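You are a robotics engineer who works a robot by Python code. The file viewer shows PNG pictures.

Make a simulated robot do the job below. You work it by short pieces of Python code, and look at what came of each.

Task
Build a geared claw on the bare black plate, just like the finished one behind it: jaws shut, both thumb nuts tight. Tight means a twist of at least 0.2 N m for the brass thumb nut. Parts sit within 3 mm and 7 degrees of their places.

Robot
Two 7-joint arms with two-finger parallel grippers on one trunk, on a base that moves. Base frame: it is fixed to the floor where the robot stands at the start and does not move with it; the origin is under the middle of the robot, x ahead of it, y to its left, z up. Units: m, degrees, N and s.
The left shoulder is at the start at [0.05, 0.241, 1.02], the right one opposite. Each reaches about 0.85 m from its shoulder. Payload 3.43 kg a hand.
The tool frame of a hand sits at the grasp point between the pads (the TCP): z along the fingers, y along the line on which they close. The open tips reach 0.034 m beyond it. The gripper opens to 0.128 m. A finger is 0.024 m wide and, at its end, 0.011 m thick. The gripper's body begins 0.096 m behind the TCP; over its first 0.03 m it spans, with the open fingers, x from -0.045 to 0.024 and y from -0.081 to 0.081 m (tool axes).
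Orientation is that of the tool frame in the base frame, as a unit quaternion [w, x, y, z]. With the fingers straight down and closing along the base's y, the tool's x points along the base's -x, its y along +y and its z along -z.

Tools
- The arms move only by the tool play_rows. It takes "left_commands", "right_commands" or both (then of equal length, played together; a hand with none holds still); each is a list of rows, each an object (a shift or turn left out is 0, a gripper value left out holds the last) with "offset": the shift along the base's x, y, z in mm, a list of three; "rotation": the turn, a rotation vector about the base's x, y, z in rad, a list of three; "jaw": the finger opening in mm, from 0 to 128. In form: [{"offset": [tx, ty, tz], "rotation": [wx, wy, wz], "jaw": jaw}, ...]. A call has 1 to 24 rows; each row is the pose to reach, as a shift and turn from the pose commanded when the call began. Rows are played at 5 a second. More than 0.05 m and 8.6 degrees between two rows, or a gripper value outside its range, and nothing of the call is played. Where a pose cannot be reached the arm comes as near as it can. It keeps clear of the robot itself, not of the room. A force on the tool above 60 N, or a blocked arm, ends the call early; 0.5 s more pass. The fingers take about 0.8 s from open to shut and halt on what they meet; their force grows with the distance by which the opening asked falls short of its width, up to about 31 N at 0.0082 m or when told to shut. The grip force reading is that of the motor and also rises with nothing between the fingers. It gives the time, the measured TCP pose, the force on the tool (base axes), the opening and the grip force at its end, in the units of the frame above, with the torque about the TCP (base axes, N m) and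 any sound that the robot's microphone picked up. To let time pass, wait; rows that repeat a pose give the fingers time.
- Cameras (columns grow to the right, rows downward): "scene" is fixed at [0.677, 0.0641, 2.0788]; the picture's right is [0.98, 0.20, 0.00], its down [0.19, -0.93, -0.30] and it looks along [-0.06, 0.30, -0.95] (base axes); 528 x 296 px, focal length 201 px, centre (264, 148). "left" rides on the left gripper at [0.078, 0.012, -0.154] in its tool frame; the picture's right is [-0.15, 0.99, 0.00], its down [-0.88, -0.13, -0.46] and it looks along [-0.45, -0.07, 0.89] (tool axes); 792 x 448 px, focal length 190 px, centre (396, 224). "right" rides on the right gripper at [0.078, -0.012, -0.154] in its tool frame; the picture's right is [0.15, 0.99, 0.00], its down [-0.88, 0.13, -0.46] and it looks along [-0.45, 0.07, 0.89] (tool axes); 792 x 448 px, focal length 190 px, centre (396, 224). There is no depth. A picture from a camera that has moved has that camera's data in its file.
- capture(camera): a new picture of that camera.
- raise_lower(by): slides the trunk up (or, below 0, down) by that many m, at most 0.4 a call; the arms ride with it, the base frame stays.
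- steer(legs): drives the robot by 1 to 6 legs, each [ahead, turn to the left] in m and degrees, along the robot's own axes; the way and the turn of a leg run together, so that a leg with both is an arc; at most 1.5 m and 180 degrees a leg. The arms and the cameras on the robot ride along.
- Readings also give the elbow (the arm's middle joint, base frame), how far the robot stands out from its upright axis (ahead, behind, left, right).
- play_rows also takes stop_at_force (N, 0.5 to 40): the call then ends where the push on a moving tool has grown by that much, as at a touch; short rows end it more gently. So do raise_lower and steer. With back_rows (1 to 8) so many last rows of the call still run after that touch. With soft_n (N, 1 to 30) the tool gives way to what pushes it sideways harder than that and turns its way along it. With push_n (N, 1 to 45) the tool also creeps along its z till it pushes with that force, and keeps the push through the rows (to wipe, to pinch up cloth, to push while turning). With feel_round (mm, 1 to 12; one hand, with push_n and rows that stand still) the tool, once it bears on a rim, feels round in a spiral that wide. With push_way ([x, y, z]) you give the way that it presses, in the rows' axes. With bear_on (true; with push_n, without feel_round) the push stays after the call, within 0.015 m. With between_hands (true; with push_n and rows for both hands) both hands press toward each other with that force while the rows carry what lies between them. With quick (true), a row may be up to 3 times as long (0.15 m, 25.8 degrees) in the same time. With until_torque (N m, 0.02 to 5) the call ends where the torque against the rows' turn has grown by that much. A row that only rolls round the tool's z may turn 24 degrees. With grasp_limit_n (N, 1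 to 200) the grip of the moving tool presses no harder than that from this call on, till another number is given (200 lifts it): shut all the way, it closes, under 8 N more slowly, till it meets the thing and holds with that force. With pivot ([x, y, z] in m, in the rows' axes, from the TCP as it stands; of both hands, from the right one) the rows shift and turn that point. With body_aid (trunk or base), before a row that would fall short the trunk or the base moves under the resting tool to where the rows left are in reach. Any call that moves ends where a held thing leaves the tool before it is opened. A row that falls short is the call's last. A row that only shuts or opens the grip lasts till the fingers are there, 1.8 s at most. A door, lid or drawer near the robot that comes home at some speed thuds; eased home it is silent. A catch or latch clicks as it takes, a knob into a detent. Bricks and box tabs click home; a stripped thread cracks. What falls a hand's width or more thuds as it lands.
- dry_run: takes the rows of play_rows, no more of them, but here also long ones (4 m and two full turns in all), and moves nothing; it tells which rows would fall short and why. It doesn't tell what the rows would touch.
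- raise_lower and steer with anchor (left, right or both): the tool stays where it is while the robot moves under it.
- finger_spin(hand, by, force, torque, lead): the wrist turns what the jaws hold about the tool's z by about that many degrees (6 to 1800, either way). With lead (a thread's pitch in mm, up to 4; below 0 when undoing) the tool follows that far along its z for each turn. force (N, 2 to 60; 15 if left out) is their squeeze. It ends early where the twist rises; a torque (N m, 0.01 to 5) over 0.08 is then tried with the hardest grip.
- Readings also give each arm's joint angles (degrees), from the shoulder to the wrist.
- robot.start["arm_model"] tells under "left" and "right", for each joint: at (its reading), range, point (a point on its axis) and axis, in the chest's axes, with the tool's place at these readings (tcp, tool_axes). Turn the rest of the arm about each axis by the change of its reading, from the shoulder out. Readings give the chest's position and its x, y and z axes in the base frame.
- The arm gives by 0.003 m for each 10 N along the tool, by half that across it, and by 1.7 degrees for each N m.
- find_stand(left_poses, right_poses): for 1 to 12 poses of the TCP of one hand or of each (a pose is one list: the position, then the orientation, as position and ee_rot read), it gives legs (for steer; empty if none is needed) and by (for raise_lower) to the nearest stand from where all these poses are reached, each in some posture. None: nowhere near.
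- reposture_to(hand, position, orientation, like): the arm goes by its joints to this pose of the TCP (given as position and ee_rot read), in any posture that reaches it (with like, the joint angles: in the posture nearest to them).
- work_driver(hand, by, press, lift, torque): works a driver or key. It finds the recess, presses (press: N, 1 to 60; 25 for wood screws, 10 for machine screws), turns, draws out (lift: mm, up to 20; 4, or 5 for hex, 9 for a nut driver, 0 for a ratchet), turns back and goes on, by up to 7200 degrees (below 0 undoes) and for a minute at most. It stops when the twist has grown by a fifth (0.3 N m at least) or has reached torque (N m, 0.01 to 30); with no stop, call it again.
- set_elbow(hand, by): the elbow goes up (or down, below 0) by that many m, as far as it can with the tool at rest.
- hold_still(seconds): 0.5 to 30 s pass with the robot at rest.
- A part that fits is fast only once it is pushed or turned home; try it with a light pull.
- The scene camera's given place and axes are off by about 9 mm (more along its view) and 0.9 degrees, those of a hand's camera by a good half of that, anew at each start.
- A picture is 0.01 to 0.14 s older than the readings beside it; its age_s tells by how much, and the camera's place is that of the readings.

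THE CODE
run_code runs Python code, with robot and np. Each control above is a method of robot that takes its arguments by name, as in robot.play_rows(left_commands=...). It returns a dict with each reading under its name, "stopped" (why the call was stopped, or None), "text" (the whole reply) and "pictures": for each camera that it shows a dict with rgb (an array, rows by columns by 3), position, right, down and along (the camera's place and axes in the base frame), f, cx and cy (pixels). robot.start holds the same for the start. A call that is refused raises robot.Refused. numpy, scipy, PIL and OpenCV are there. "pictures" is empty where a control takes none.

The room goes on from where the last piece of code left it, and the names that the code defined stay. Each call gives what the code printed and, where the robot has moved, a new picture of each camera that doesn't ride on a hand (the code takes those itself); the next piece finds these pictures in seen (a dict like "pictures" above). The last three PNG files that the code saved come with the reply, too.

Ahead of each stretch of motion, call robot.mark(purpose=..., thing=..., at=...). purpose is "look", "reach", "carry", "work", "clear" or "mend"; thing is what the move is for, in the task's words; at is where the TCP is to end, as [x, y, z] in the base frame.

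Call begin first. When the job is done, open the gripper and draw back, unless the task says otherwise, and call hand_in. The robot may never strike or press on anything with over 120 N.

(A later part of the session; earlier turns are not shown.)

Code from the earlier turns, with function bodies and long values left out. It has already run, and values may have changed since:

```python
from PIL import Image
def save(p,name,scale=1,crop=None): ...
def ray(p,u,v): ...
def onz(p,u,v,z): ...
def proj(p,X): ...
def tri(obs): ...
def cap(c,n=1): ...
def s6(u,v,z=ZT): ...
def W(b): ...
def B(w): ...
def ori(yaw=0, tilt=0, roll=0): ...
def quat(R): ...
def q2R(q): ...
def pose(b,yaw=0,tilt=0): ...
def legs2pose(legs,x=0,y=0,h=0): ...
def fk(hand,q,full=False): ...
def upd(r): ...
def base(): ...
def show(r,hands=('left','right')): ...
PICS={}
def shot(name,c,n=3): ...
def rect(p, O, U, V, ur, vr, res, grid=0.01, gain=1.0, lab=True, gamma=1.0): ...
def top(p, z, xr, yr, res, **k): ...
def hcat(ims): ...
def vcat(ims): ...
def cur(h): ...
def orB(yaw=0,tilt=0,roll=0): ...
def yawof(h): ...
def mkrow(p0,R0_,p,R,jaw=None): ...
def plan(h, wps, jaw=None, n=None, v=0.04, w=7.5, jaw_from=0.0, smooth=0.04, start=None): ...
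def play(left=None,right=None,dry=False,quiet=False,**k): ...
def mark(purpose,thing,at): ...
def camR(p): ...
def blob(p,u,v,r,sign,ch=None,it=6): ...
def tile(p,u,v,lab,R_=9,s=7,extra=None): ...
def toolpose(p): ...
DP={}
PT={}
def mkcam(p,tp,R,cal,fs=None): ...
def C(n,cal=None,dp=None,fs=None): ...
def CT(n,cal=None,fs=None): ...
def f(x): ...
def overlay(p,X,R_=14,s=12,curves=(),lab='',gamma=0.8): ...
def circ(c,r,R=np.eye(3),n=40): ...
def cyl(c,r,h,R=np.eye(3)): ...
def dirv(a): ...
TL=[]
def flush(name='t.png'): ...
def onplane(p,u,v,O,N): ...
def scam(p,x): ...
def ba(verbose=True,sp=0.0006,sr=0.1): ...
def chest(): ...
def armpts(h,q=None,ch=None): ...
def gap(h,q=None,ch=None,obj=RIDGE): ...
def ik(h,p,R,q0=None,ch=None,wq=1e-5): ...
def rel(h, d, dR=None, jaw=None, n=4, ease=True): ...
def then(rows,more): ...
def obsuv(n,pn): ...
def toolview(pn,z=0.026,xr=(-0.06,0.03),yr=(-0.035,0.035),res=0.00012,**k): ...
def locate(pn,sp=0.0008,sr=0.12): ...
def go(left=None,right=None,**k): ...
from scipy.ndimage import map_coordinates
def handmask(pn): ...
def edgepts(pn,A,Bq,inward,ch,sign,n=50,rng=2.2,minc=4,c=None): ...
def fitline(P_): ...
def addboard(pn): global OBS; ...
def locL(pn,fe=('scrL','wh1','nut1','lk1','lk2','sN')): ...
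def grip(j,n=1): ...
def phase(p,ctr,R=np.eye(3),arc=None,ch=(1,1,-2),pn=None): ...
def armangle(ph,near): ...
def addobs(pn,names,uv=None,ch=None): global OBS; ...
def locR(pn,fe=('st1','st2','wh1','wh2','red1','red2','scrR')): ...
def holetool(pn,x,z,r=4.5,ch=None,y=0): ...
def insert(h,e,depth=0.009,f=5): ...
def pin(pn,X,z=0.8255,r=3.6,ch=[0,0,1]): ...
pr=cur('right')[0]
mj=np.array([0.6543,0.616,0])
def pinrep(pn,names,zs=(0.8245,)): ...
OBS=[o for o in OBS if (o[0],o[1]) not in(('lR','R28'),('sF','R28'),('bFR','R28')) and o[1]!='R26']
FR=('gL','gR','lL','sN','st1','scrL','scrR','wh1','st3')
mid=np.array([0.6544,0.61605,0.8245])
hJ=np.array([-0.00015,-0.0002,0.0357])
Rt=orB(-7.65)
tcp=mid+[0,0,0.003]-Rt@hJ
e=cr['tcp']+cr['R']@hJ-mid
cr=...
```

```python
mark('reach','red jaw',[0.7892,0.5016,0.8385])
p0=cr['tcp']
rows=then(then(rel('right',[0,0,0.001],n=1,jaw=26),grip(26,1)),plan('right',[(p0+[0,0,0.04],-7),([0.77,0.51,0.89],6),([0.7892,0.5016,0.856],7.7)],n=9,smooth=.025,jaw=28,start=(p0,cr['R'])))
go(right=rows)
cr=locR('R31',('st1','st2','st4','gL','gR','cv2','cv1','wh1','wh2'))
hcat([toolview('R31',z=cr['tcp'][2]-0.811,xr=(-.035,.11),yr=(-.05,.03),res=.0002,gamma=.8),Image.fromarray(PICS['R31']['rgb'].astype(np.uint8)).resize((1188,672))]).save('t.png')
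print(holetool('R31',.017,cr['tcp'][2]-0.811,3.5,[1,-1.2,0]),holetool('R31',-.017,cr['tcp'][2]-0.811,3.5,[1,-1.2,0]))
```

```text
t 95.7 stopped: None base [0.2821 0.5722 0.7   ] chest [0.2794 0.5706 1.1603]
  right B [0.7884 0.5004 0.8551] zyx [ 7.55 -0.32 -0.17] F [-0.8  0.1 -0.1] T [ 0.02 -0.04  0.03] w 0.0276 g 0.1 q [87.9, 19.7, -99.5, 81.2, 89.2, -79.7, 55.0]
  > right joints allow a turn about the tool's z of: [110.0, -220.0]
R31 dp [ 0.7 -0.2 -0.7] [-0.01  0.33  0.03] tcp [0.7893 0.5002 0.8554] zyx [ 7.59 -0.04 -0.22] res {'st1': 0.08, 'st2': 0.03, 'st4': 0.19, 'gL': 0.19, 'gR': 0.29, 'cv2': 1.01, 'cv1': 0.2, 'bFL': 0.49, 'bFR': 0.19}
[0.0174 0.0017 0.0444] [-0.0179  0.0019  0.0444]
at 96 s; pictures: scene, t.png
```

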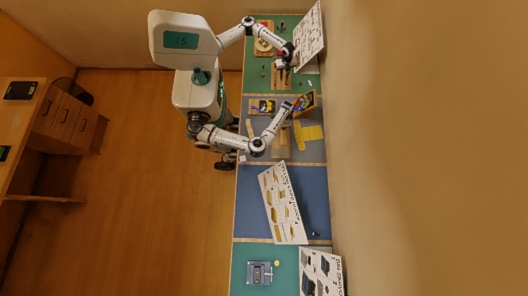

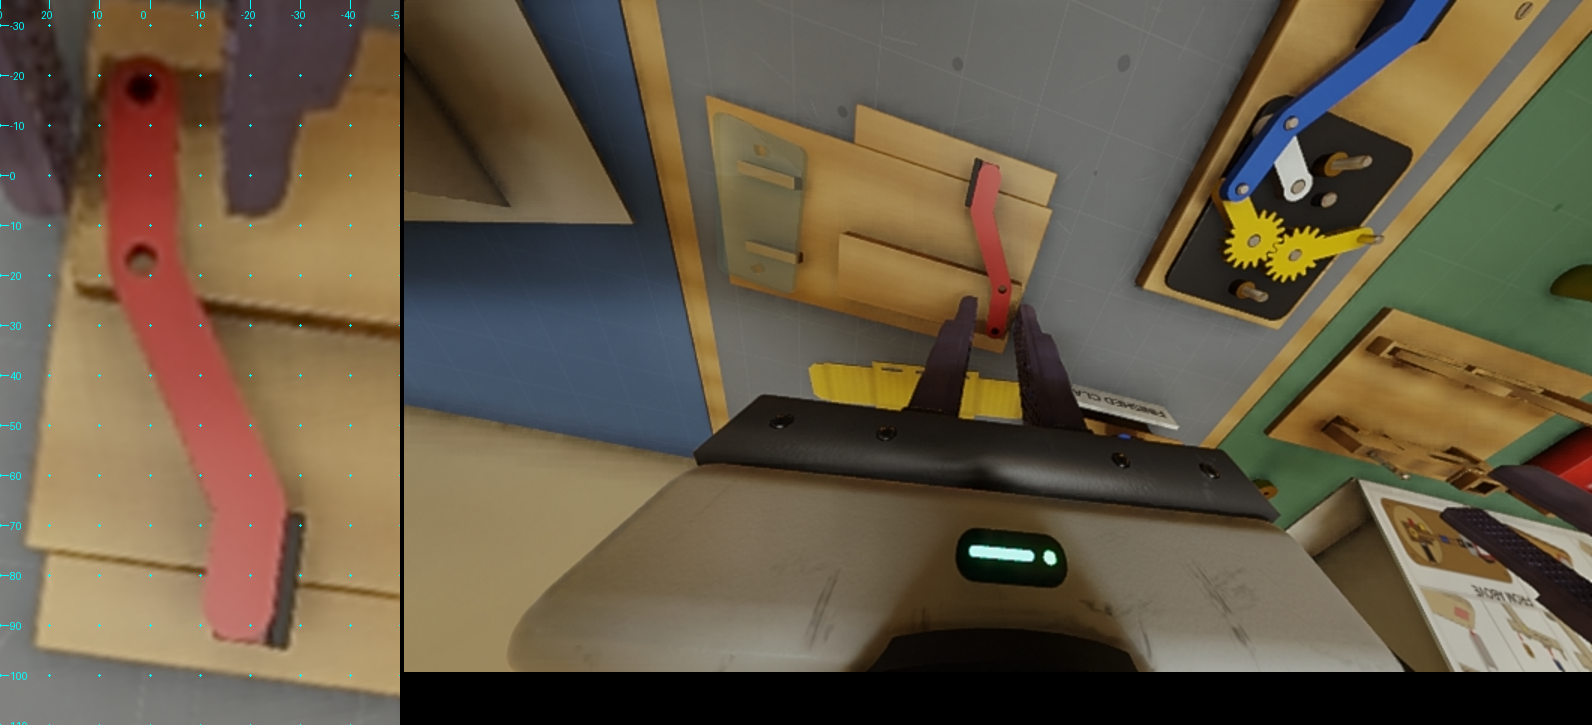

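```python
d=cr['R']@[-0.0002,0.0017,0]+[0,0,0.8386-cr['tcp'][2]]
go(right=then(rel('right',d,jaw=25,n=3),grip(25,1)+grip(0,2)))
cr=locR('R32',('st1','st2','st4','gL','gR','cv1'))
pr=cur('right')[0]
mark('carry','red jaw',[0.73,0.48,0.895])
go(plan('left',[([0.885,0.85,0.91],orB(-73,-8))],n=6),plan('right',[(pr+[0,0,0.05],7.6),([0.73,0.48,0.895],7.5)],n=6,smooth=.02))
mark('reach','white link',[0.885,0.85,0.91])
show(robot.steer(legs=[[0,-27.5]],anchor='both'))
shot('L33','left');addobs('L33',['nut1','lk1','nut2','st3']);addboard('L33');TL.clear();cl=locate('L33');save(PICS['L33'],'l.png',2)
```

```text
t 97.5 stopped: None base [0.2821 0.5722 0.7   ] chest [0.2804 0.5694 1.1612]
  right B [0.7883 0.5032 0.8367] zyx [ 7.55 -0.32 -0.17] F [ 0.2  0.4 -0.4] T [-0.   -0.02  0.  ] w 0.0126 g 31.2 q [86.6, 18.8, -101.1, 80.0, 88.5, -77.6, 55.0]
  > right joints allow a turn about the tool's z of: [110.0, -220.0]
R32 dp [ 0.6  0.7 -0.2] [0.05 0.44 0.03] tcp [0.7896 0.503  0.8382] zyx [ 7.65  0.09 -0.25] res {'st1': 0.12, 'st2': 0.1, 'st4': 0.06, 'gL': 0.24, 'gR': 0.42, 'cv1': 0.14, 'bFL': 0.88, 'bFR': 0.21}
t 99.2 stopped: None base [0.2821 0.5722 0.7   ] chest [0.2802 0.5693 1.154 ]
  left B [0.8841 0.8504 0.9102] zyx [-72.84   8.18   0.  ] F [ 0.3 -1.  -0.2] T [ 0.01 -0.04 -0.04] w 0.0314 g 0.0 q [86.8, 24.8, -84.9, 51.0, 79.2, -96.6, -48.0]
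  right B [0.7288 0.4783 0.8962] zyx [ 7.66  0.04 -0.23] F [ 1.2 -0.2 -0.3] T [ 0.01 -0.01 -0.01] w 0.0126 g 31.2 q [94.4, 28.4, -99.5, 99.6, 92.6, -82.3, 64.0]
  > left joints allow a turn about the tool's z of: [120.0, -220.0]
  > right joints allow a turn about the tool's z of: [110.0, -230.0]
t 103.7 stopped: None base [  0.2794   0.5689 -26.3   ] chest [0.2803 0.5699 1.1528]
  left B [0.8841 0.8514 0.9093] zyx [-72.67   7.98   0.13] F [-0.8 -0.3  0.2] T [0.01 0.01 0.  ] w 0.0314 g 0.0 q [81.5, 76.8, -81.3, 88.7, 83.3, -96.8, -34.9]
  right B [0.7309 0.4803 0.8966] zyx [ 7.66  0.13 -0.1 ] F [-0.2 -0.9  0.8] T [-0.02 -0.04  0.01] w 0.0126 g 31.0 q [91.7, -10.7, -96.8, 65.2, 94.6, -84.5, 41.6]
L33 dp [-0.5 -0.1  0.7] [ 0.19 -0.09  0.04] tcp [0.8841 0.8519 0.9104] zyx [-72.7    8.12   0.32] res {'lk1': 0.04, 'nut2': 0.15, 'st3': 0.1, 'bNR': 0.08, 'bNL': 0.21, 'bFL': 0.23}
at 104 s; pictures: scene, l.png
```

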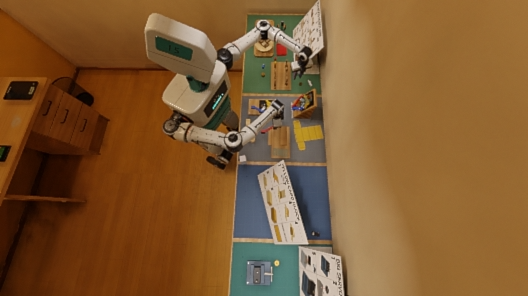

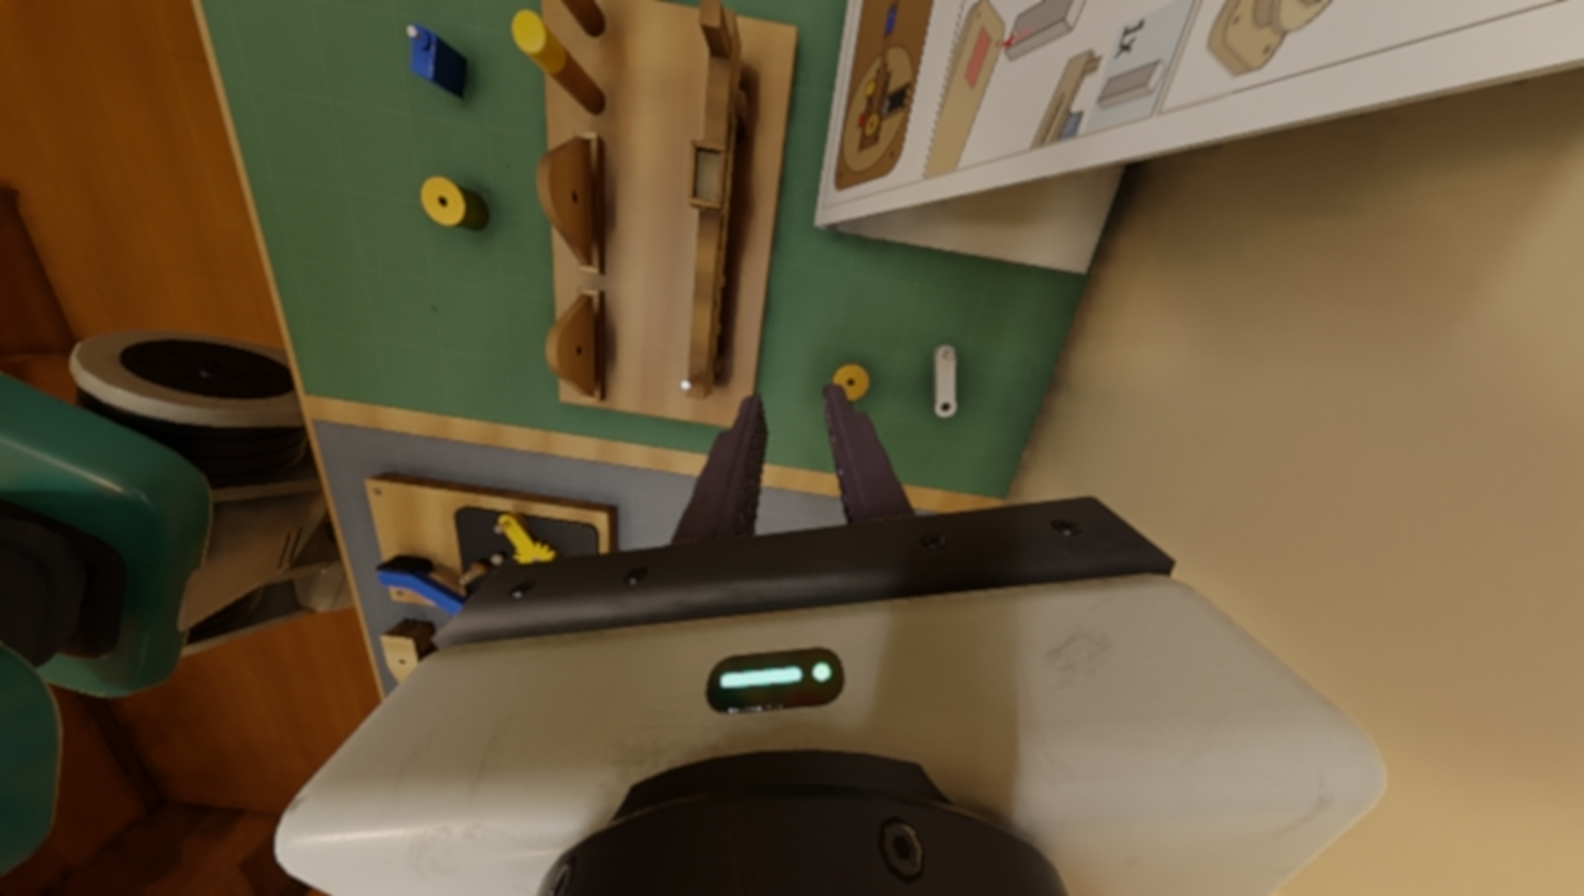

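```python
Rk=orB(-87,-10)
tipc=PT['lk1']*[1,1,0]+0.023*dirv(107)+[-0.001,0,0.7857]
tk=tipc-Rk@[0,0,0.034];print(tk)
print('body',[tk+Rk@[x,.067,z] for x in(-.024,.024) for z in(-.096,-.145)],'cam',tk+Rk@[.085,.012,-.165])
rows=plan('left',[(tk+[-0.03,-0.012,0.055],Rk),(tk+[-0.004,0,0.024],Rk)],n=7,jaw=34,smooth=.02)
mark('reach','white link',tk)
go(rows)
shot('L34','left');addobs('L34',['nut1','lk1','nut2','st3']);TL.clear();cl=locate('L34')
hcat([toolview('L34',z=0.05,xr=(-.045,.04),yr=(-.035,.035),res=.00016,gamma=.8),Image.fromarray(PICS['L34']['rgb'].astype(np.uint8)).resize((1056,597))]).save('t.png')
```

```text
[0.9924 0.8736 0.8192]
body [array([1.0614, 0.8369, 0.9096]), array([1.0618, 0.8284, 0.9578]), array([1.0589, 0.8841, 0.9179]), array([1.0594, 0.8756, 0.9661])] cam [1.0015 0.9292 0.9964]
t 105.6 stopped: None base [  0.2794   0.5689 -26.3   ] chest [0.2803 0.5698 1.1528]
  left B [0.9874 0.8734 0.8436] zyx [-87.11  10.13   0.04] F [-0.8  0.2  0.2] T [-0.02 -0.02  0.02] w 0.0345 g 0.1 q [76.9, 58.1, -82.5, 51.1, 77.7, -86.7, -67.0]
  > left joints allow a turn about the tool's z of: [100.0, -240.0]
L34 dp [-0.9 -0.2  0.2] [-0.02  0.08  0.01] tcp [0.9884 0.8732 0.8437] zyx [-87.12   9.96  -0.07] res {'nut1': 0.07, 'lk1': 0.05, 'nut2': 0.05, 'st3': 0.05}
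at 106 s; pictures: scene, t.png
```

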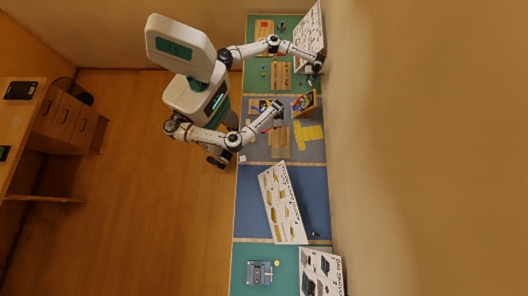

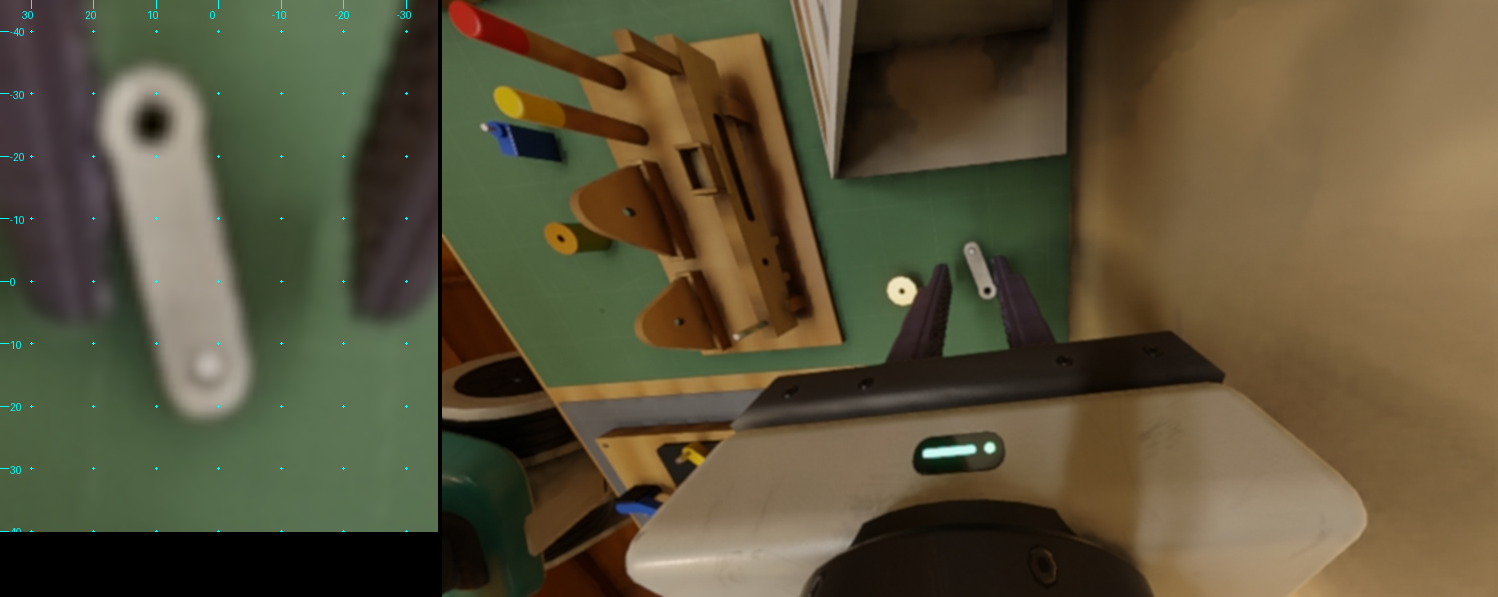

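```python
r=go(rel('left',tk-cl['tcp'],n=5),stop_at_force=6)
if not r['stopped']:
    play(grip(22,1)+grip(0,2))
shot('L35','left',4);addobs('L35',['nut1','nut2','st3']);TL.clear();cl=locate('L35')
top(cl,0.7907,(0.965,1.02),(0.84,0.915),0.00012,gamma=.8,grid=.005).save('t.png')
```

```text
t 107.1 stopped: None base [  0.2794   0.5689 -26.3   ] chest [0.2803 0.5698 1.1528]
  left B [0.992  0.8747 0.8199] zyx [-86.94  10.03   0.12] F [ 0.4  0.6 -0.2] T [ 0.04 -0.03 -0.02] w 0.0345 g 0.0 q [74.2, 56.1, -82.3, 47.5, 77.8, -83.6, -68.3]
  > left joints allow a turn about the tool's z of: [100.0, -240.0]
t 108.0 stopped: None base [  0.2794   0.5689 -26.3   ] chest [0.2802 0.5697 1.1528]
  left B [0.992  0.8747 0.8199] zyx [-86.94  10.03   0.12] F [ 0.7 -1.   0.6] T [ 0.01 -0.    0.01] w 0.0118 g 30.9 q [74.2, 56.2, -82.3, 47.5, 77.8, -83.6, -68.3]
  > left joints allow a turn about the tool's z of: [100.0, -240.0]
L35 dp [-0.9  0.5  0.2] [0.01 0.03 0.  ] tcp [0.992  0.8743 0.8196] zyx [-87.03   9.96   0.08] res {'nut1': 0.03, 'nut2': 0.01, 'st3': 0.0}
at 108 s; pictures: scene, t.png
```

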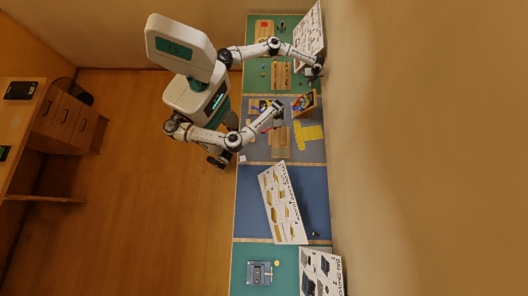

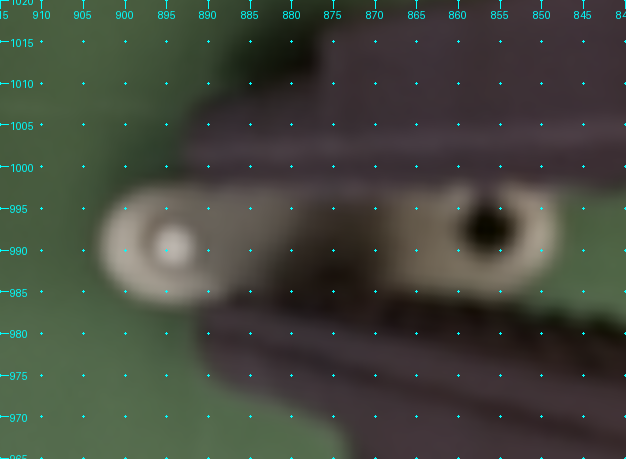

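```python
holeK=cl['R'].T@(np.array([0.9927,0.8565,0.7828])-cl['tcp']);holeT=cl['R'].T@(np.array([0.9927,0.8565,0.7907])-cl['tcp']);print(holeK)
Rt=orB(-56.5,-10);tcp=PT['lL']+[0,0,0.024]-Rt@holeK
pl=cur('left')[0]
mark('carry','white link',tcp-[0,0,0.032])
go(plan('left',[(pl+[-0.01,-0.003,0.05],Rk),([0.93,0.85,0.915],orB(-82,-10)),([0.76,0.76,0.915],orB(-66,-10)),(tcp+[0.005,0.005,0.025],Rt),(tcp,Rt)],n=16,smooth=.025))
c=locL('L36',('gL','gR','sF','sN','st3','scrL','nut1','nut2','wh1'))
save(PICS['L36'],'l.png',1.5)
cr=locR('R36',('gL','gR','st1','st2','scrR','wh1','wh2','st4'))
hcat([top(c,0.8245,(0.62,0.74),(0.60,0.74),0.00018,gamma=.8),top(cr,0.8245,(0.62,0.74),(0.60,0.74),0.00018,gamma=.8)]).save('t.png')
```

```text
[-0.0239 -0.0003  0.0332]
t 111.7 stopped: None base [  0.2794   0.5689 -26.3   ] chest [0.2804 0.569  1.1531]
  left B [0.6486 0.691  0.8767] zyx [-56.76   9.99  -0.28] F [ 0.8 -1.3  0. ] T [-0.03 -0.    0.02] w 0.0117 g 30.5 q [75.6, 68.0, -84.6, 135.9, 86.9, -96.2, 37.8]
  > left joints allow a turn about the tool's z of: [210.0, -130.0]
L36 dp [ 0.   1.9 -0.2] [0.15 0.08 0.07] tcp [0.6489 0.6901 0.8765] zyx [-56.69  10.21  -0.17] res {'st3': 0.12, 'scrL': 0.08, 'nut1': 0.09, 'wh1': 0.09, 'bNR': 0.18, 'bNL': 0.06, 'bFL': 0.53}
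R36 dp [ 0.7  0.9 -0.3] [-0.03  0.12  0.02] tcp [0.7314 0.4805 0.8966] zyx [ 7.68  0.25 -0.01] res {'gL': 0.29, 'gR': 0.42, 'st1': 0.06, 'st2': 2.73, 'scrR': 0.11, 'wh1': 0.05, 'wh2': 0.09, 'st4': 0.1, 'bNR': 0.08, 'bNL': 0.07, 'bFL': 0.5, 'bFR': 0.14}
at 112 s; pictures: scene, l.png, t.png
```

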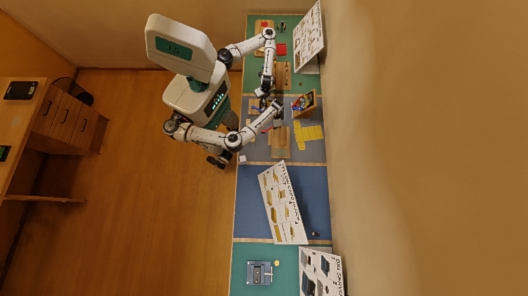

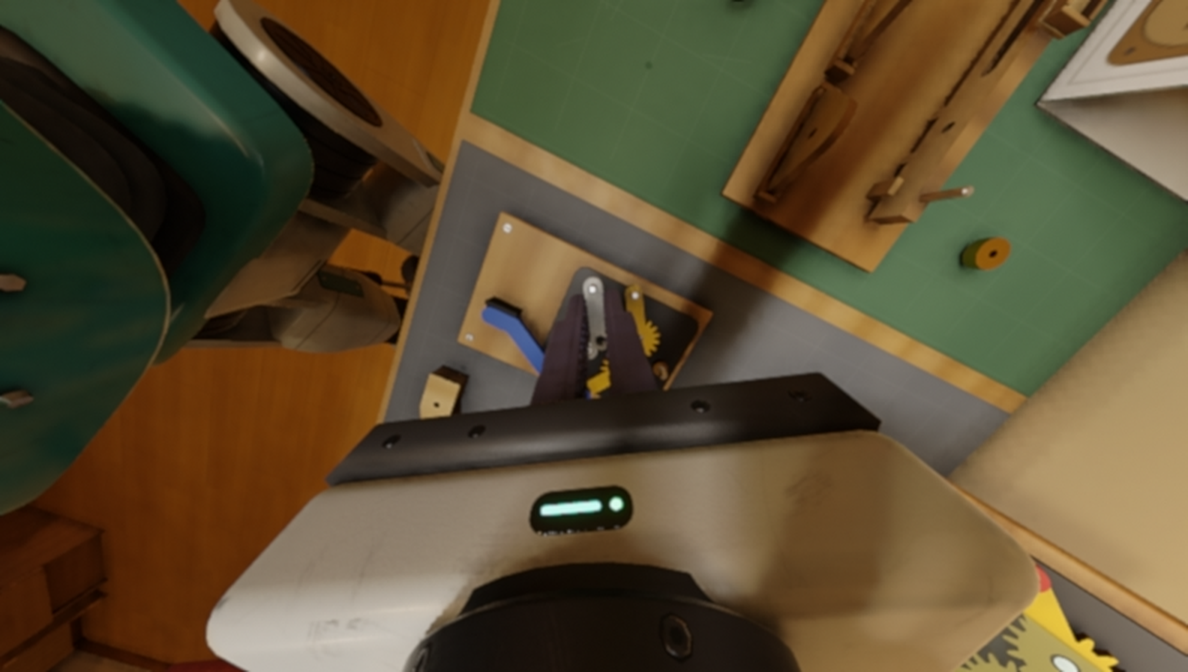

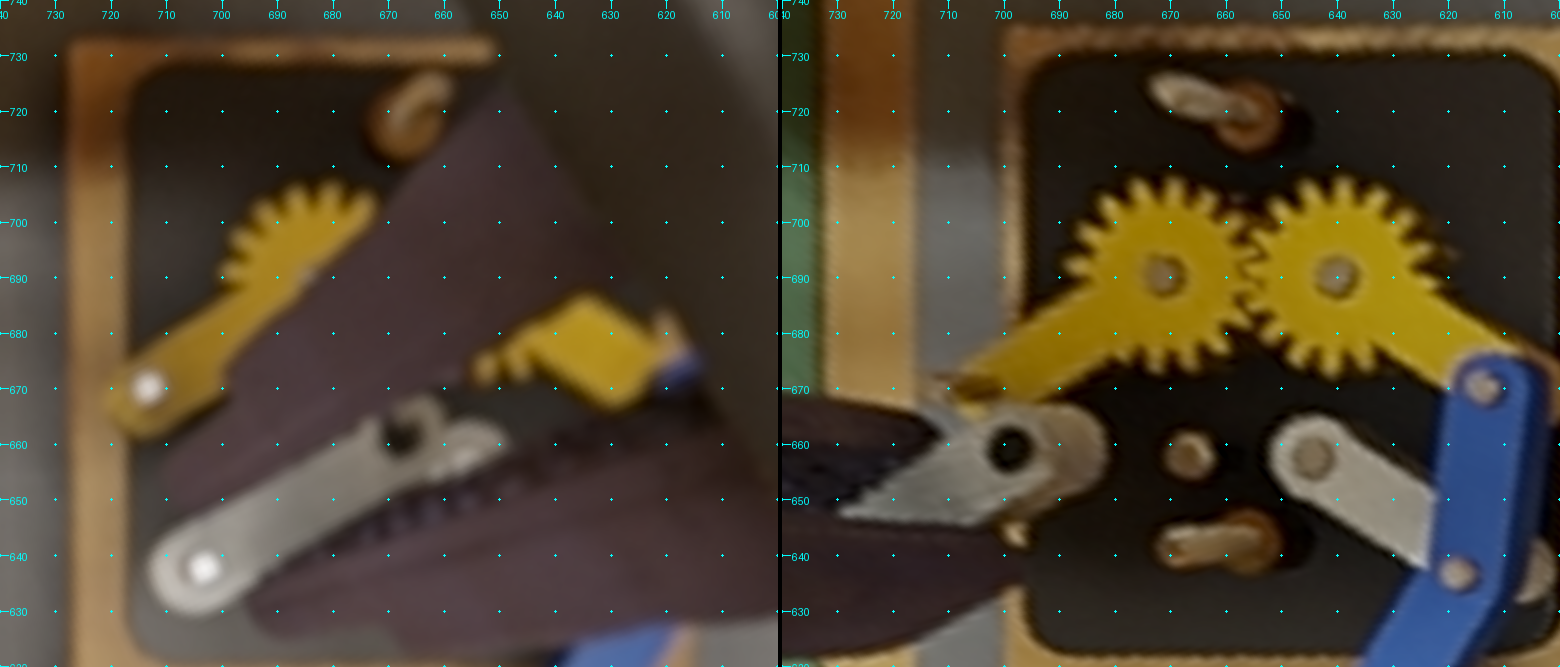

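```python
Rt=orB(-56.3,-10);tcp=PT['lL']+[0,0,0.003]-Rt@holeK
go(rel('left',tcp-c['tcp'],Rt@c['R'].T,n=4))
FL2=('st3','scrL','scrR','nut1','wh1')
c=locL('L37',FL2);e=c['tcp']+c['R']@holeK-PT['lL'];print(e)
cr=locR('R37',('gL','gR','st1','scrR','wh1','wh2','st4'))
X=c['tcp']+c['R']@holeT
a=blob(PICS['L37'],*proj(c,X),3.6,-1);b=blob(PICS['R37'],*proj(cr,X),4.2,-1)
Xs=tri([(c,*a),(cr,*b)]);print(X,Xs)
hcat([tile(PICS['L37'],*a,'L',14,12),tile(PICS['R37'],*b,'R',14,12)]).save('t.png')
```

```text
t 112.8 stopped: None base [  0.2794   0.5689 -26.3   ] chest [0.2804 0.5691 1.1531]
  left B [0.6479 0.692  0.8528] zyx [-56.1    9.91   0.18] F [-0.3  0.1 -0.5] T [-0.   -0.02  0.02] w 0.0117 g 31.5 q [72.4, 68.2, -86.6, 135.6, 82.2, -93.6, 37.9]
  > left joints allow a turn about the tool's z of: [210.0, -130.0]
L37 dp [-0.8  0.7  0.2] [0.03 0.07 0.01] tcp [0.648  0.693  0.8535] zyx [-56.12  10.08   0.28] res {'st3': 0.06, 'scrL': 0.05, 'scrR': 0.06, 'nut1': 0.1, 'bNR': 0.07, 'bNL': 0.24, 'bFL': 0.55}
[-0.      0.0018  0.0021]
R37 dp [ 0.6  0.8 -0.2] [-0.03  0.13  0.02] tcp [0.7313 0.4805 0.8966] zyx [ 7.68  0.26 -0.  ] res {'gL': 0.34, 'gR': 0.55, 'st1': 0.02, 'scrR': 0.16, 'wh1': 0.05, 'wh2': 0.1, 'st4': 0.15, 'bNR': 0.09, 'bNL': 0.05, 'bFL': 0.51, 'bFR': 0.14}
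[0.6578 0.6781 0.8246] (array([0.6581, 0.6777, 0.8248]), [array([0.1, 0. ]), array([ 0.1, -0.1])])
at 113 s; pictures: scene, t.png
```

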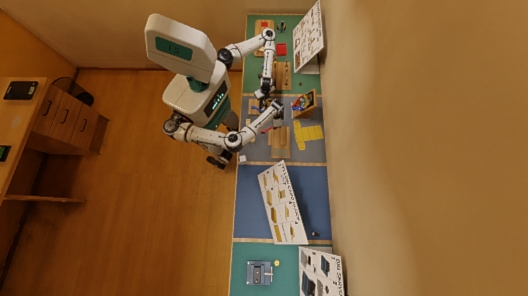

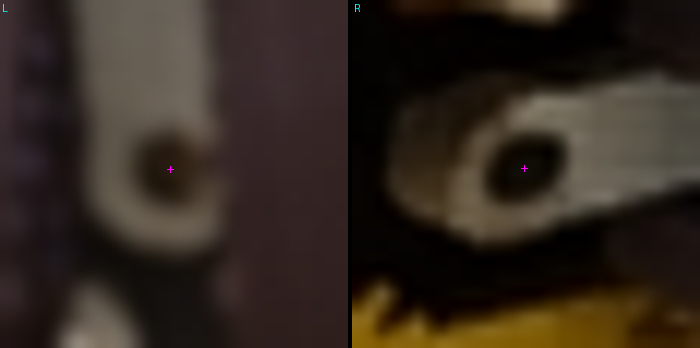

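```python
e=np.array([0.0001,0.0015,0.0021])
insert('left',e,0.0085)
c=locL('L38',FL2);print(c['tcp']+c['R']@holeK-PT['lL'])
shot('R38','right');DP['R38']=DP['R37']
hcat([top(c,0.8145,(0.62,0.72),(0.63,0.73),0.00018,gamma=.8),top(C('R38'),0.8145,(0.62,0.72),(0.63,0.73),0.00018,gamma=.8)]).save('t.png')
```

```text
t 115.7 stopped: None base [  0.2794   0.5689 -26.3   ] chest [0.2802 0.5691 1.1532]
  left B [0.6478 0.6923 0.8439] zyx [-56.1    9.91   0.18] F [ 0.1 -0.3  2.5] T [-0.02 -0.01  0.02] w 0.0117 g 31.1 q [71.1, 67.6, -87.4, 134.9, 80.3, -92.5, 38.0]
  > left joints allow a turn about the tool's z of: [210.0, -130.0]
L38 dp [-0.1 -0.   0. ] [0.01 0.03 0.07] tcp [0.6479 0.6913 0.8434] zyx [-56.12  10.     0.27] res {'st3': 0.13, 'scrL': 0.06, 'scrR': 0.09, 'nut1': 0.04, 'bNR': 0.08, 'bNL': 0.08, 'bFL': 0.35}
[-0.0001  0.     -0.0081]
at 116 s; pictures: scene, t.png
```

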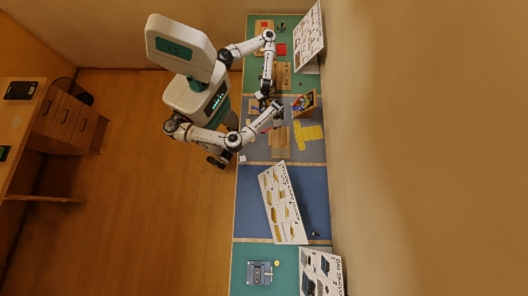

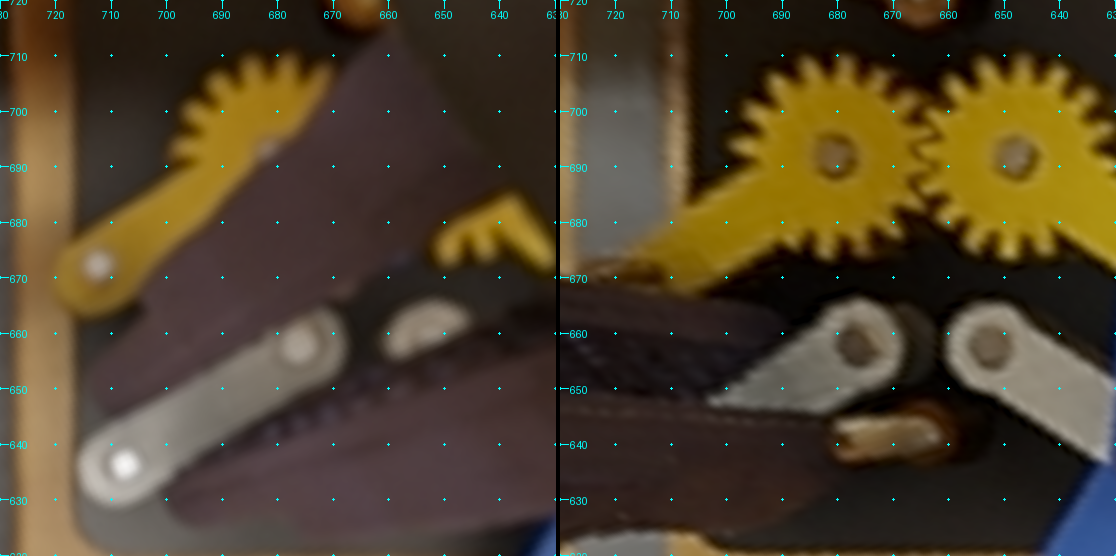

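```python
mark('clear','white link',c['tcp']+[0,0,0.05])
go(then(rel('left',[0,0,0.0005],n=1,jaw=19),grip(19,1)+rel('left',[-0.003,0.004,0.055],jaw=19,n=3)))
c=locL('L39',FL2)
PT['eL']=np.array([0.6703,0.7132,0.8245]);PT['fL']=PT['lL']+0.04*dirv(180-56.2)+[0,0,0.01]
pp=pinrep('L39',('eL','fL'));flush('f.png')
shot('R39','right');DP['R39']=DP['R37']
hcat([top(c,0.8245,(0.62,0.72),(0.63,0.73),0.00018,gamma=.8),top(C('R39'),0.8245,(0.62,0.72),(0.63,0.73),0.00018,gamma=.8),toolview('R39',z=.0272,xr=(-.03,.10),yr=(-.04,.015),res=.0002,gamma=.7),toolview('R32',z=.0272,xr=(-.03,.10),yr=(-.04,.015),res=.0002,gamma=.7)]).save('t.png')
```

```text
t 117.3 stopped: None base [  0.2794   0.5689 -26.3   ] chest [0.2803 0.5691 1.1531]
  left B [0.6461 0.6946 0.8981] zyx [-56.2    9.8    0.22] F [ 1.1 -0.3 -0.3] T [-0.01  0.02  0.  ] w 0.0189 g 0.1 q [77.1, 69.5, -81.2, 138.0, 90.4, -98.9, 38.8]
  > left joints allow a turn about the tool's z of: [210.0, -130.0]
L39 dp [-0.9  0.2 -0.6] [-0.05 -0.01 -0.1 ] tcp [0.6455 0.6957 0.8988] zyx [-56.17   9.75   0.29] res {'st3': 0.05, 'scrL': 0.03, 'scrR': 0.08, 'nut1': 0.04, 'wh1': 0.06, 'bNR': 0.13, 'bNL': 0.17, 'bFL': 0.57}
0.8245 eL [0.6704 0.7135] 39.1 56.6
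0.8245 fL [0.6361 0.7089] 39.1 56.2
at 117 s; pictures: scene, f.png, t.png
```

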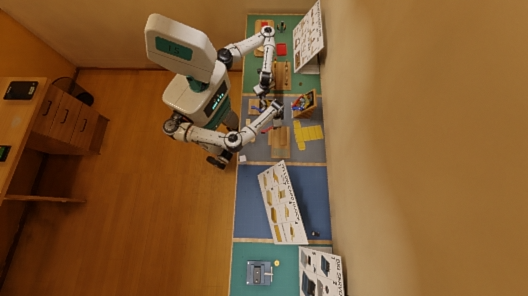

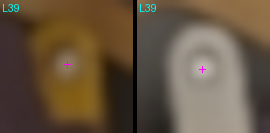

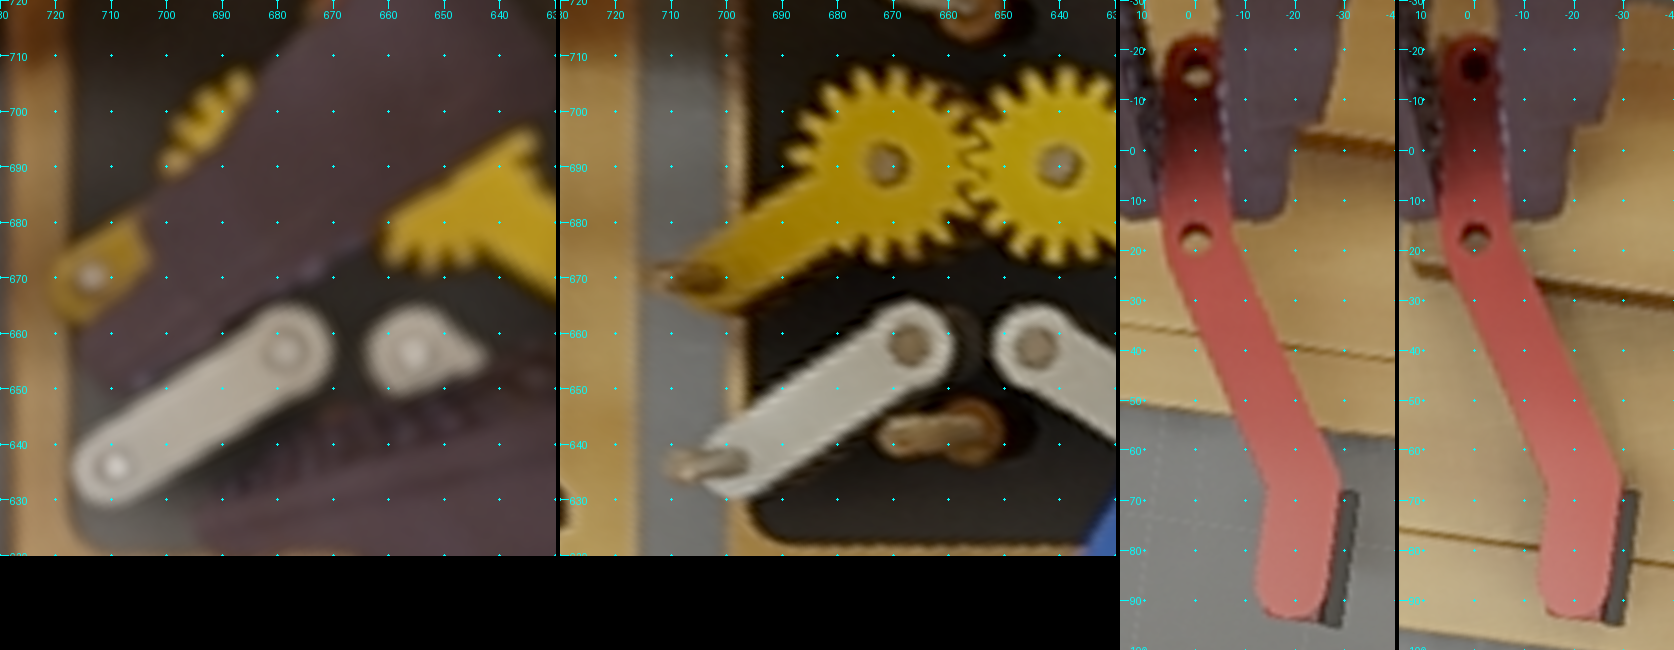

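```python
mid=np.array([0.65325,0.7112,0.8245]);hJ=np.array([0.00035,-0.0001,0.0352]);Rt=orB(7.4)
tcp=mid+[0,0,0.0035]-Rt@hJ
n1=PT['nut1']*[1,1,0]
mark('carry','red jaw',tcp-[0,0,0.013])
go(plan('left',[([0.78,0.765,0.915],orB(-58,-5)),(n1+[-0.01,-0.01,0.91],-60),(n1+[0,0,0.86],-60)],n=12,smooth=.025,jaw=44),
   plan('right',[(tcp+[0.005,-0.025,0.03],Rt),(tcp+[0,0,0.012],Rt),(tcp,Rt)],n=14,smooth=.012))
FR=('gR','gL','sN','st1','scrL','scrR','wh1','st3','nut2')
cr=locR('R40',FR);e=cr['tcp']+cr['R']@hJ-mid;print(e)
shot('L40','left',4);addobs('L40',['nut1','nut2','st3']);addboard('L40');TL.clear();cl=locate('L40')
save(PICS['R40'],'r.png',1.5)
```

```text
Traceback (most recent call last):
  File "code58", line 6, in <module>
    go(plan('left',[([0.78,0.765,0.915],orB(-58,-5)),(n1+[-0.01,-0.01,0.91],-60),(n1+[0,0,0.86],-60)],n=12,smooth=.025,jaw=44),
    ~~^^^^^^^^^^^^^^^^^^^^^^^^^^^^^^^^^^^^^^^^^^^^^^^^^^^^^^^^^^^^^^^^^^^^^^^^^^^^^^^^^^^^^^^^^^^^^^^^^^^^^^^^^^^^^^^^^^^^^^^^^
  File "code25", line 9, in go
    if 'every row is in reach' not in t: raise RuntimeError(t)
                                         ^^^^^^^^^^^^^^^^^^^^^
RuntimeError: right hand would fall short: row 5, 6, 7, 8, 9, 10, 11, 12, 13, 14 (row 5: the arm would meet the robot's body; short by 0.02 m and 0.0 degrees; no clear posture reaches the last pose from here; with body_aid the robot looks for a place from which the rows are in reach)
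at 117 s; pictures: scene
```

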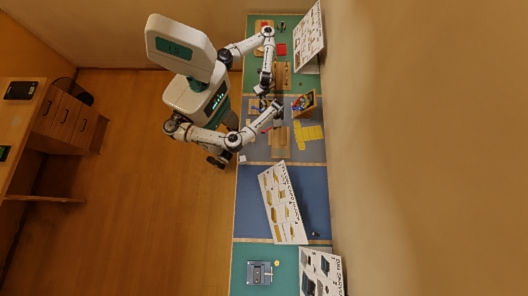

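```python
def nutfit(pn,ctr,ch=(1,-.3,-.7)):
    c=C(pn);g=np.asarray(PICS[pn]['rgb'],float)@np.array(ch);a=np.radians(np.arange(0,360,2));rs=np.arange(.009,.017,.0001);rad=[]
    for t in a:
        uv=proj(c,np.asarray(ctr)+rs[:,None]*[np.cos(t),np.sin(t),0]);pr=map_coordinates(g,[uv[:,1]-.5,uv[:,0]-.5],order=3)
        th=(pr[:10].mean()+pr[-8:].mean())/2;rad.append(rs[np.argmax(pr<th)])
    rad=np.array(rad);A=np.stack([1+0*a,np.cos(a),np.sin(a),np.cos(12*a),np.sin(12*a),np.cos(2*a),np.sin(2*a)],1);k=np.linalg.lstsq(A,rad,rcond=None)[0]
    print('nut r %.2f c %s amp %.2f corner at %.1f'%(k[0]*1e3,np.asarray(ctr)[:2]+k[1:3],np.hypot(*k[3:5])*1e3,np.degrees(np.arctan2(k[4],k[3]))/12));return np.degrees(np.arctan2(k[4],k[3]))/12
a1=nutfit('L20',PT['nut1']);a2=nutfit('L21',PT['nut1']);nutfit('L17',PT['nut1']);nutfit('L35',PT['nut1'])
yn=(a1+a2)/2+15;yn=yn+30*np.round((-62-yn)/30);print(yn)
mark('reach','brass thumb nut',n1+[0,0,0.82])
go(plan('left',[([0.78,0.765,0.915],orB(-58,-5)),(n1+[-0.01,-0.01,0.905],yn),(n1+[0,0,0.85],yn)],n=12,smooth=.025,jaw=42))
shot('L40','left',4);addobs('L40',['nut1','nut2','st3']);addboard('L40');TL.clear();cl=locate('L40')
toolview('L40',z=cl['tcp'][2]-0.7966,xr=(-.035,.035),yr=(-.035,.035),res=.00014,gamma=.8).save('t.png')
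```

```text
nut r 13.39 c [0.9228 0.8653] amp 0.12 corner at -5.0
nut r 13.34 c [0.9233 0.8642] amp 0.07 corner at -4.5
nut r 13.53 c [0.9228 0.8653] amp 0.09 corner at -5.1
nut r 14.32 c [0.9231 0.8656] amp 0.06 corner at -10.1
-49.78667817421824
t 120.2 stopped: None base [  0.2794   0.5689 -26.3   ] chest [0.2811 0.5703 1.1524]
  left B [0.9214 0.8666 0.8485] zyx [-49.92   0.     0.  ] F [ 0.8 -0.3 -0.9] T [ 0.    0.02 -0.03] w 0.0416 g 0.1 q [73.2, 75.0, -81.0, 76.0, 87.5, -82.1, -22.6]
  > left joints allow a turn about the tool's z of: [150.0, -190.0]
L40 dp [-0.6  0.2  0.1] [-0.02  0.05  0.04] tcp [0.9223 0.8669 0.8495] zyx [-49.81   0.14   0.02] res {'nut1': 0.03, 'bFL': 0.02}
at 120 s; pictures: scene, t.png
```

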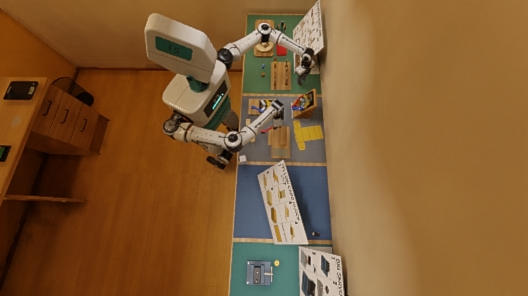

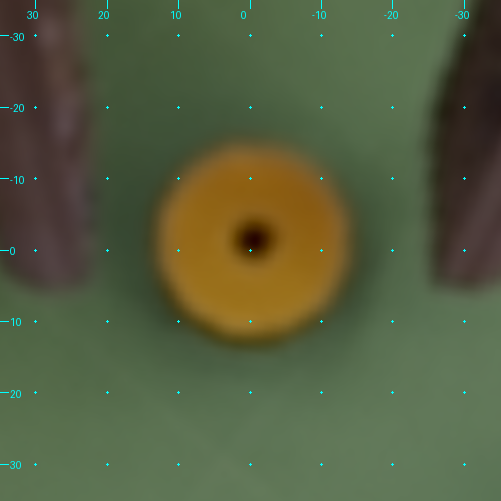

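```python
go(rel('left',n1+[0,0,0.8203]-cl['tcp'],jaw=35,n=4))
shot('L41','left',4);addobs('L41',['nut1','nut2','st3']);addboard('L41');TL.clear();cl=locate('L41')
zt=cl['tcp'][2]-0.7966;h=holetool('L41',0,zt,4,[1,0,0]);print(h)
play(then(rel('left',cl['R']@[h[0],h[1],0],n=1),grip(35,1)+grip(0,2)))
shot('L42','left',4);addobs('L42',['nut2','st3']);addboard('L42');TL.clear();cl=locate('L42')
hN=holetool('L42',0,zt,4,[1,0,0]);print(hN)
hcat([toolview(n,z=zt,xr=(-.025,.025),yr=(-.03,.03),res=.00012,gamma=.7) for n in('L41','L42')]).save('t.png')
```

```text
t 121.4 stopped: None base [  0.2794   0.5689 -26.3   ] chest [0.2811 0.5703 1.1524]
  left B [0.9226 0.8663 0.8206] zyx [-49.92   0.     0.  ] F [-0.4 -0.1 -0.3] T [-0.01  0.   -0.05] w 0.0346 g 0.0 q [70.0, 73.7, -81.7, 74.5, 87.5, -78.1, -22.8]
  > left joints allow a turn about the tool's z of: [150.0, -190.0]
L41 dp [-0.5  0.6  1. ] [-0.08  0.12  0.08] tcp [0.9226 0.8653 0.8202] zyx [-49.84   0.15  -0.05] res {'nut1': 0.05, 'bFL': 0.05}
[-0.0001  0.0003  0.0236]
t 122.6 stopped: None base [  0.2794   0.5689 -26.3   ] chest [0.2811 0.5704 1.1524]
  left B [0.9226 0.8666 0.8206] zyx [-49.81   0.15   0.07] F [ 0.7  0.7 -0.8] T [0.   0.01 0.01] w 0.0238 g 31.3 q [70.0, 73.8, -81.7, 74.5, 87.5, -78.0, -22.8]
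  > left joints allow a turn about the tool's z of: [150.0, -190.0]
L42 dp [-0.6 -0.2  0.7] [-0.04  0.05 -0.02] tcp [0.9224 0.8648 0.8199] zyx [-49.92   0.12   0.04] res {'bFL': 0.02}
[-0.0005 -0.0003  0.0236]
at 123 s; pictures: scene, t.png
```

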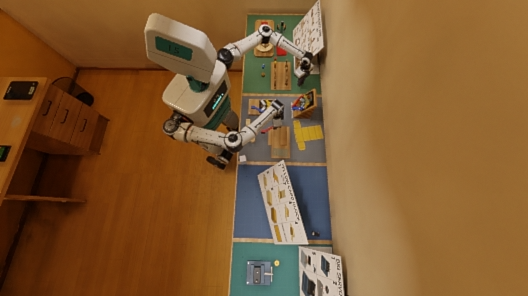

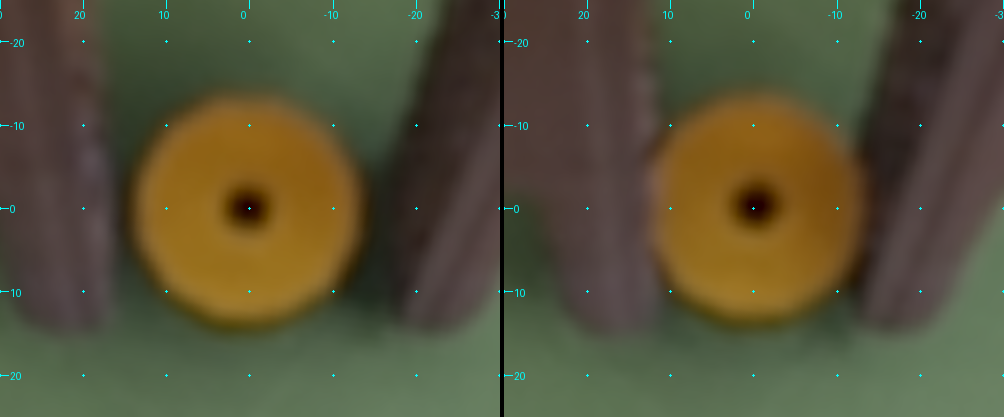

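```python
pl=cur('left')[0]
mark('carry','brass thumb nut',[0.83,0.90,0.925])
go(plan('left',[(pl+[-0.005,0,0.085],yn),([0.83,0.90,0.925],yn)],n=7,smooth=.025))
mark('carry','red jaw',tcp-[0,0,0.013])
show(robot.steer(legs=[[0,29]],anchor='both'))
go(right=plan('right',[(tcp+[0.005,-0.025,0.03],Rt),(tcp+[0,0,0.012],Rt),(tcp,Rt)],n=11,smooth=.012))
FR=('gR','gL','sN','st1','scrL','scrR','wh1','st3','nut2')
cr=locR('R43',FR);e=cr['tcp']+cr['R']@hJ-mid;print(e)
save(PICS['R43'],'r.png',1.5)
```

```text
t 124.5 stopped: None base [  0.2794   0.5688 -26.3   ] chest [0.2812 0.5704 1.1524]
  left B [0.8298 0.898  0.9261] zyx [-49.77  -0.15  -0.43] F [-0.2 -0.1 -0.4] T [-0.02  0.01  0.03] w 0.0238 g 30.8 q [75.1, 94.6, -74.7, 100.4, 91.6, -90.2, -17.4]
  > left joints allow a turn about the tool's z of: [150.0, -190.0]
t 129.6 stopped: None base [0.2818 0.5713 2.4   ] chest [0.2808 0.571  1.1538]
  left B [0.8295 0.8991 0.9253] zyx [-49.41  -0.22   0.08] F [-0.2  0.  -0.9] T [ 0.02 -0.   -0.04] w 0.0238 g 30.8 q [84.5, 41.8, -79.2, 71.9, 84.0, -95.4, -22.7]
  right B [0.7319 0.4811 0.8962] zyx [7.9  0.23 0.04] F [ 0.6 -0.2  0.2] T [ 0.02 -0.02 -0.01] w 0.0126 g 31.6 q [93.8, 30.8, -98.8, 101.0, 92.1, -82.7, 64.6]
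t 132.3 stopped: None base [0.2818 0.5713 2.4   ] chest [0.2808 0.571  1.1538]
  right B [0.652  0.7124 0.8611] zyx [ 7.43 -0.18  0.44] F [-0.2  0.6  0.2] T [-0.   -0.02  0.  ] w 0.0126 g 31.1 q [89.0, -9.2, -99.4, 79.9, 90.5, -80.5, 84.4]
  > right joints allow a turn about the tool's z of: [80.0, -250.0]
R43 dp [ 1.4 -0.7 -0.9] [-0.    0.09  0.05] tcp [0.6526 0.713  0.862 ] zyx [ 7.45 -0.1   0.3 ] res {'gR': 0.07, 'sN': 0.13, 'st1': 0.17, 'scrL': 0.11, 'scrR': 0.06, 'wh1': 0.13, 'st3': 0.09, 'nut2': 0.12, 'bNR': 0.46, 'bNL': 0.19, 'bFR': 1.77}
[-0.001   0.0019  0.0023]
at 132 s; pictures: scene, r.png
```

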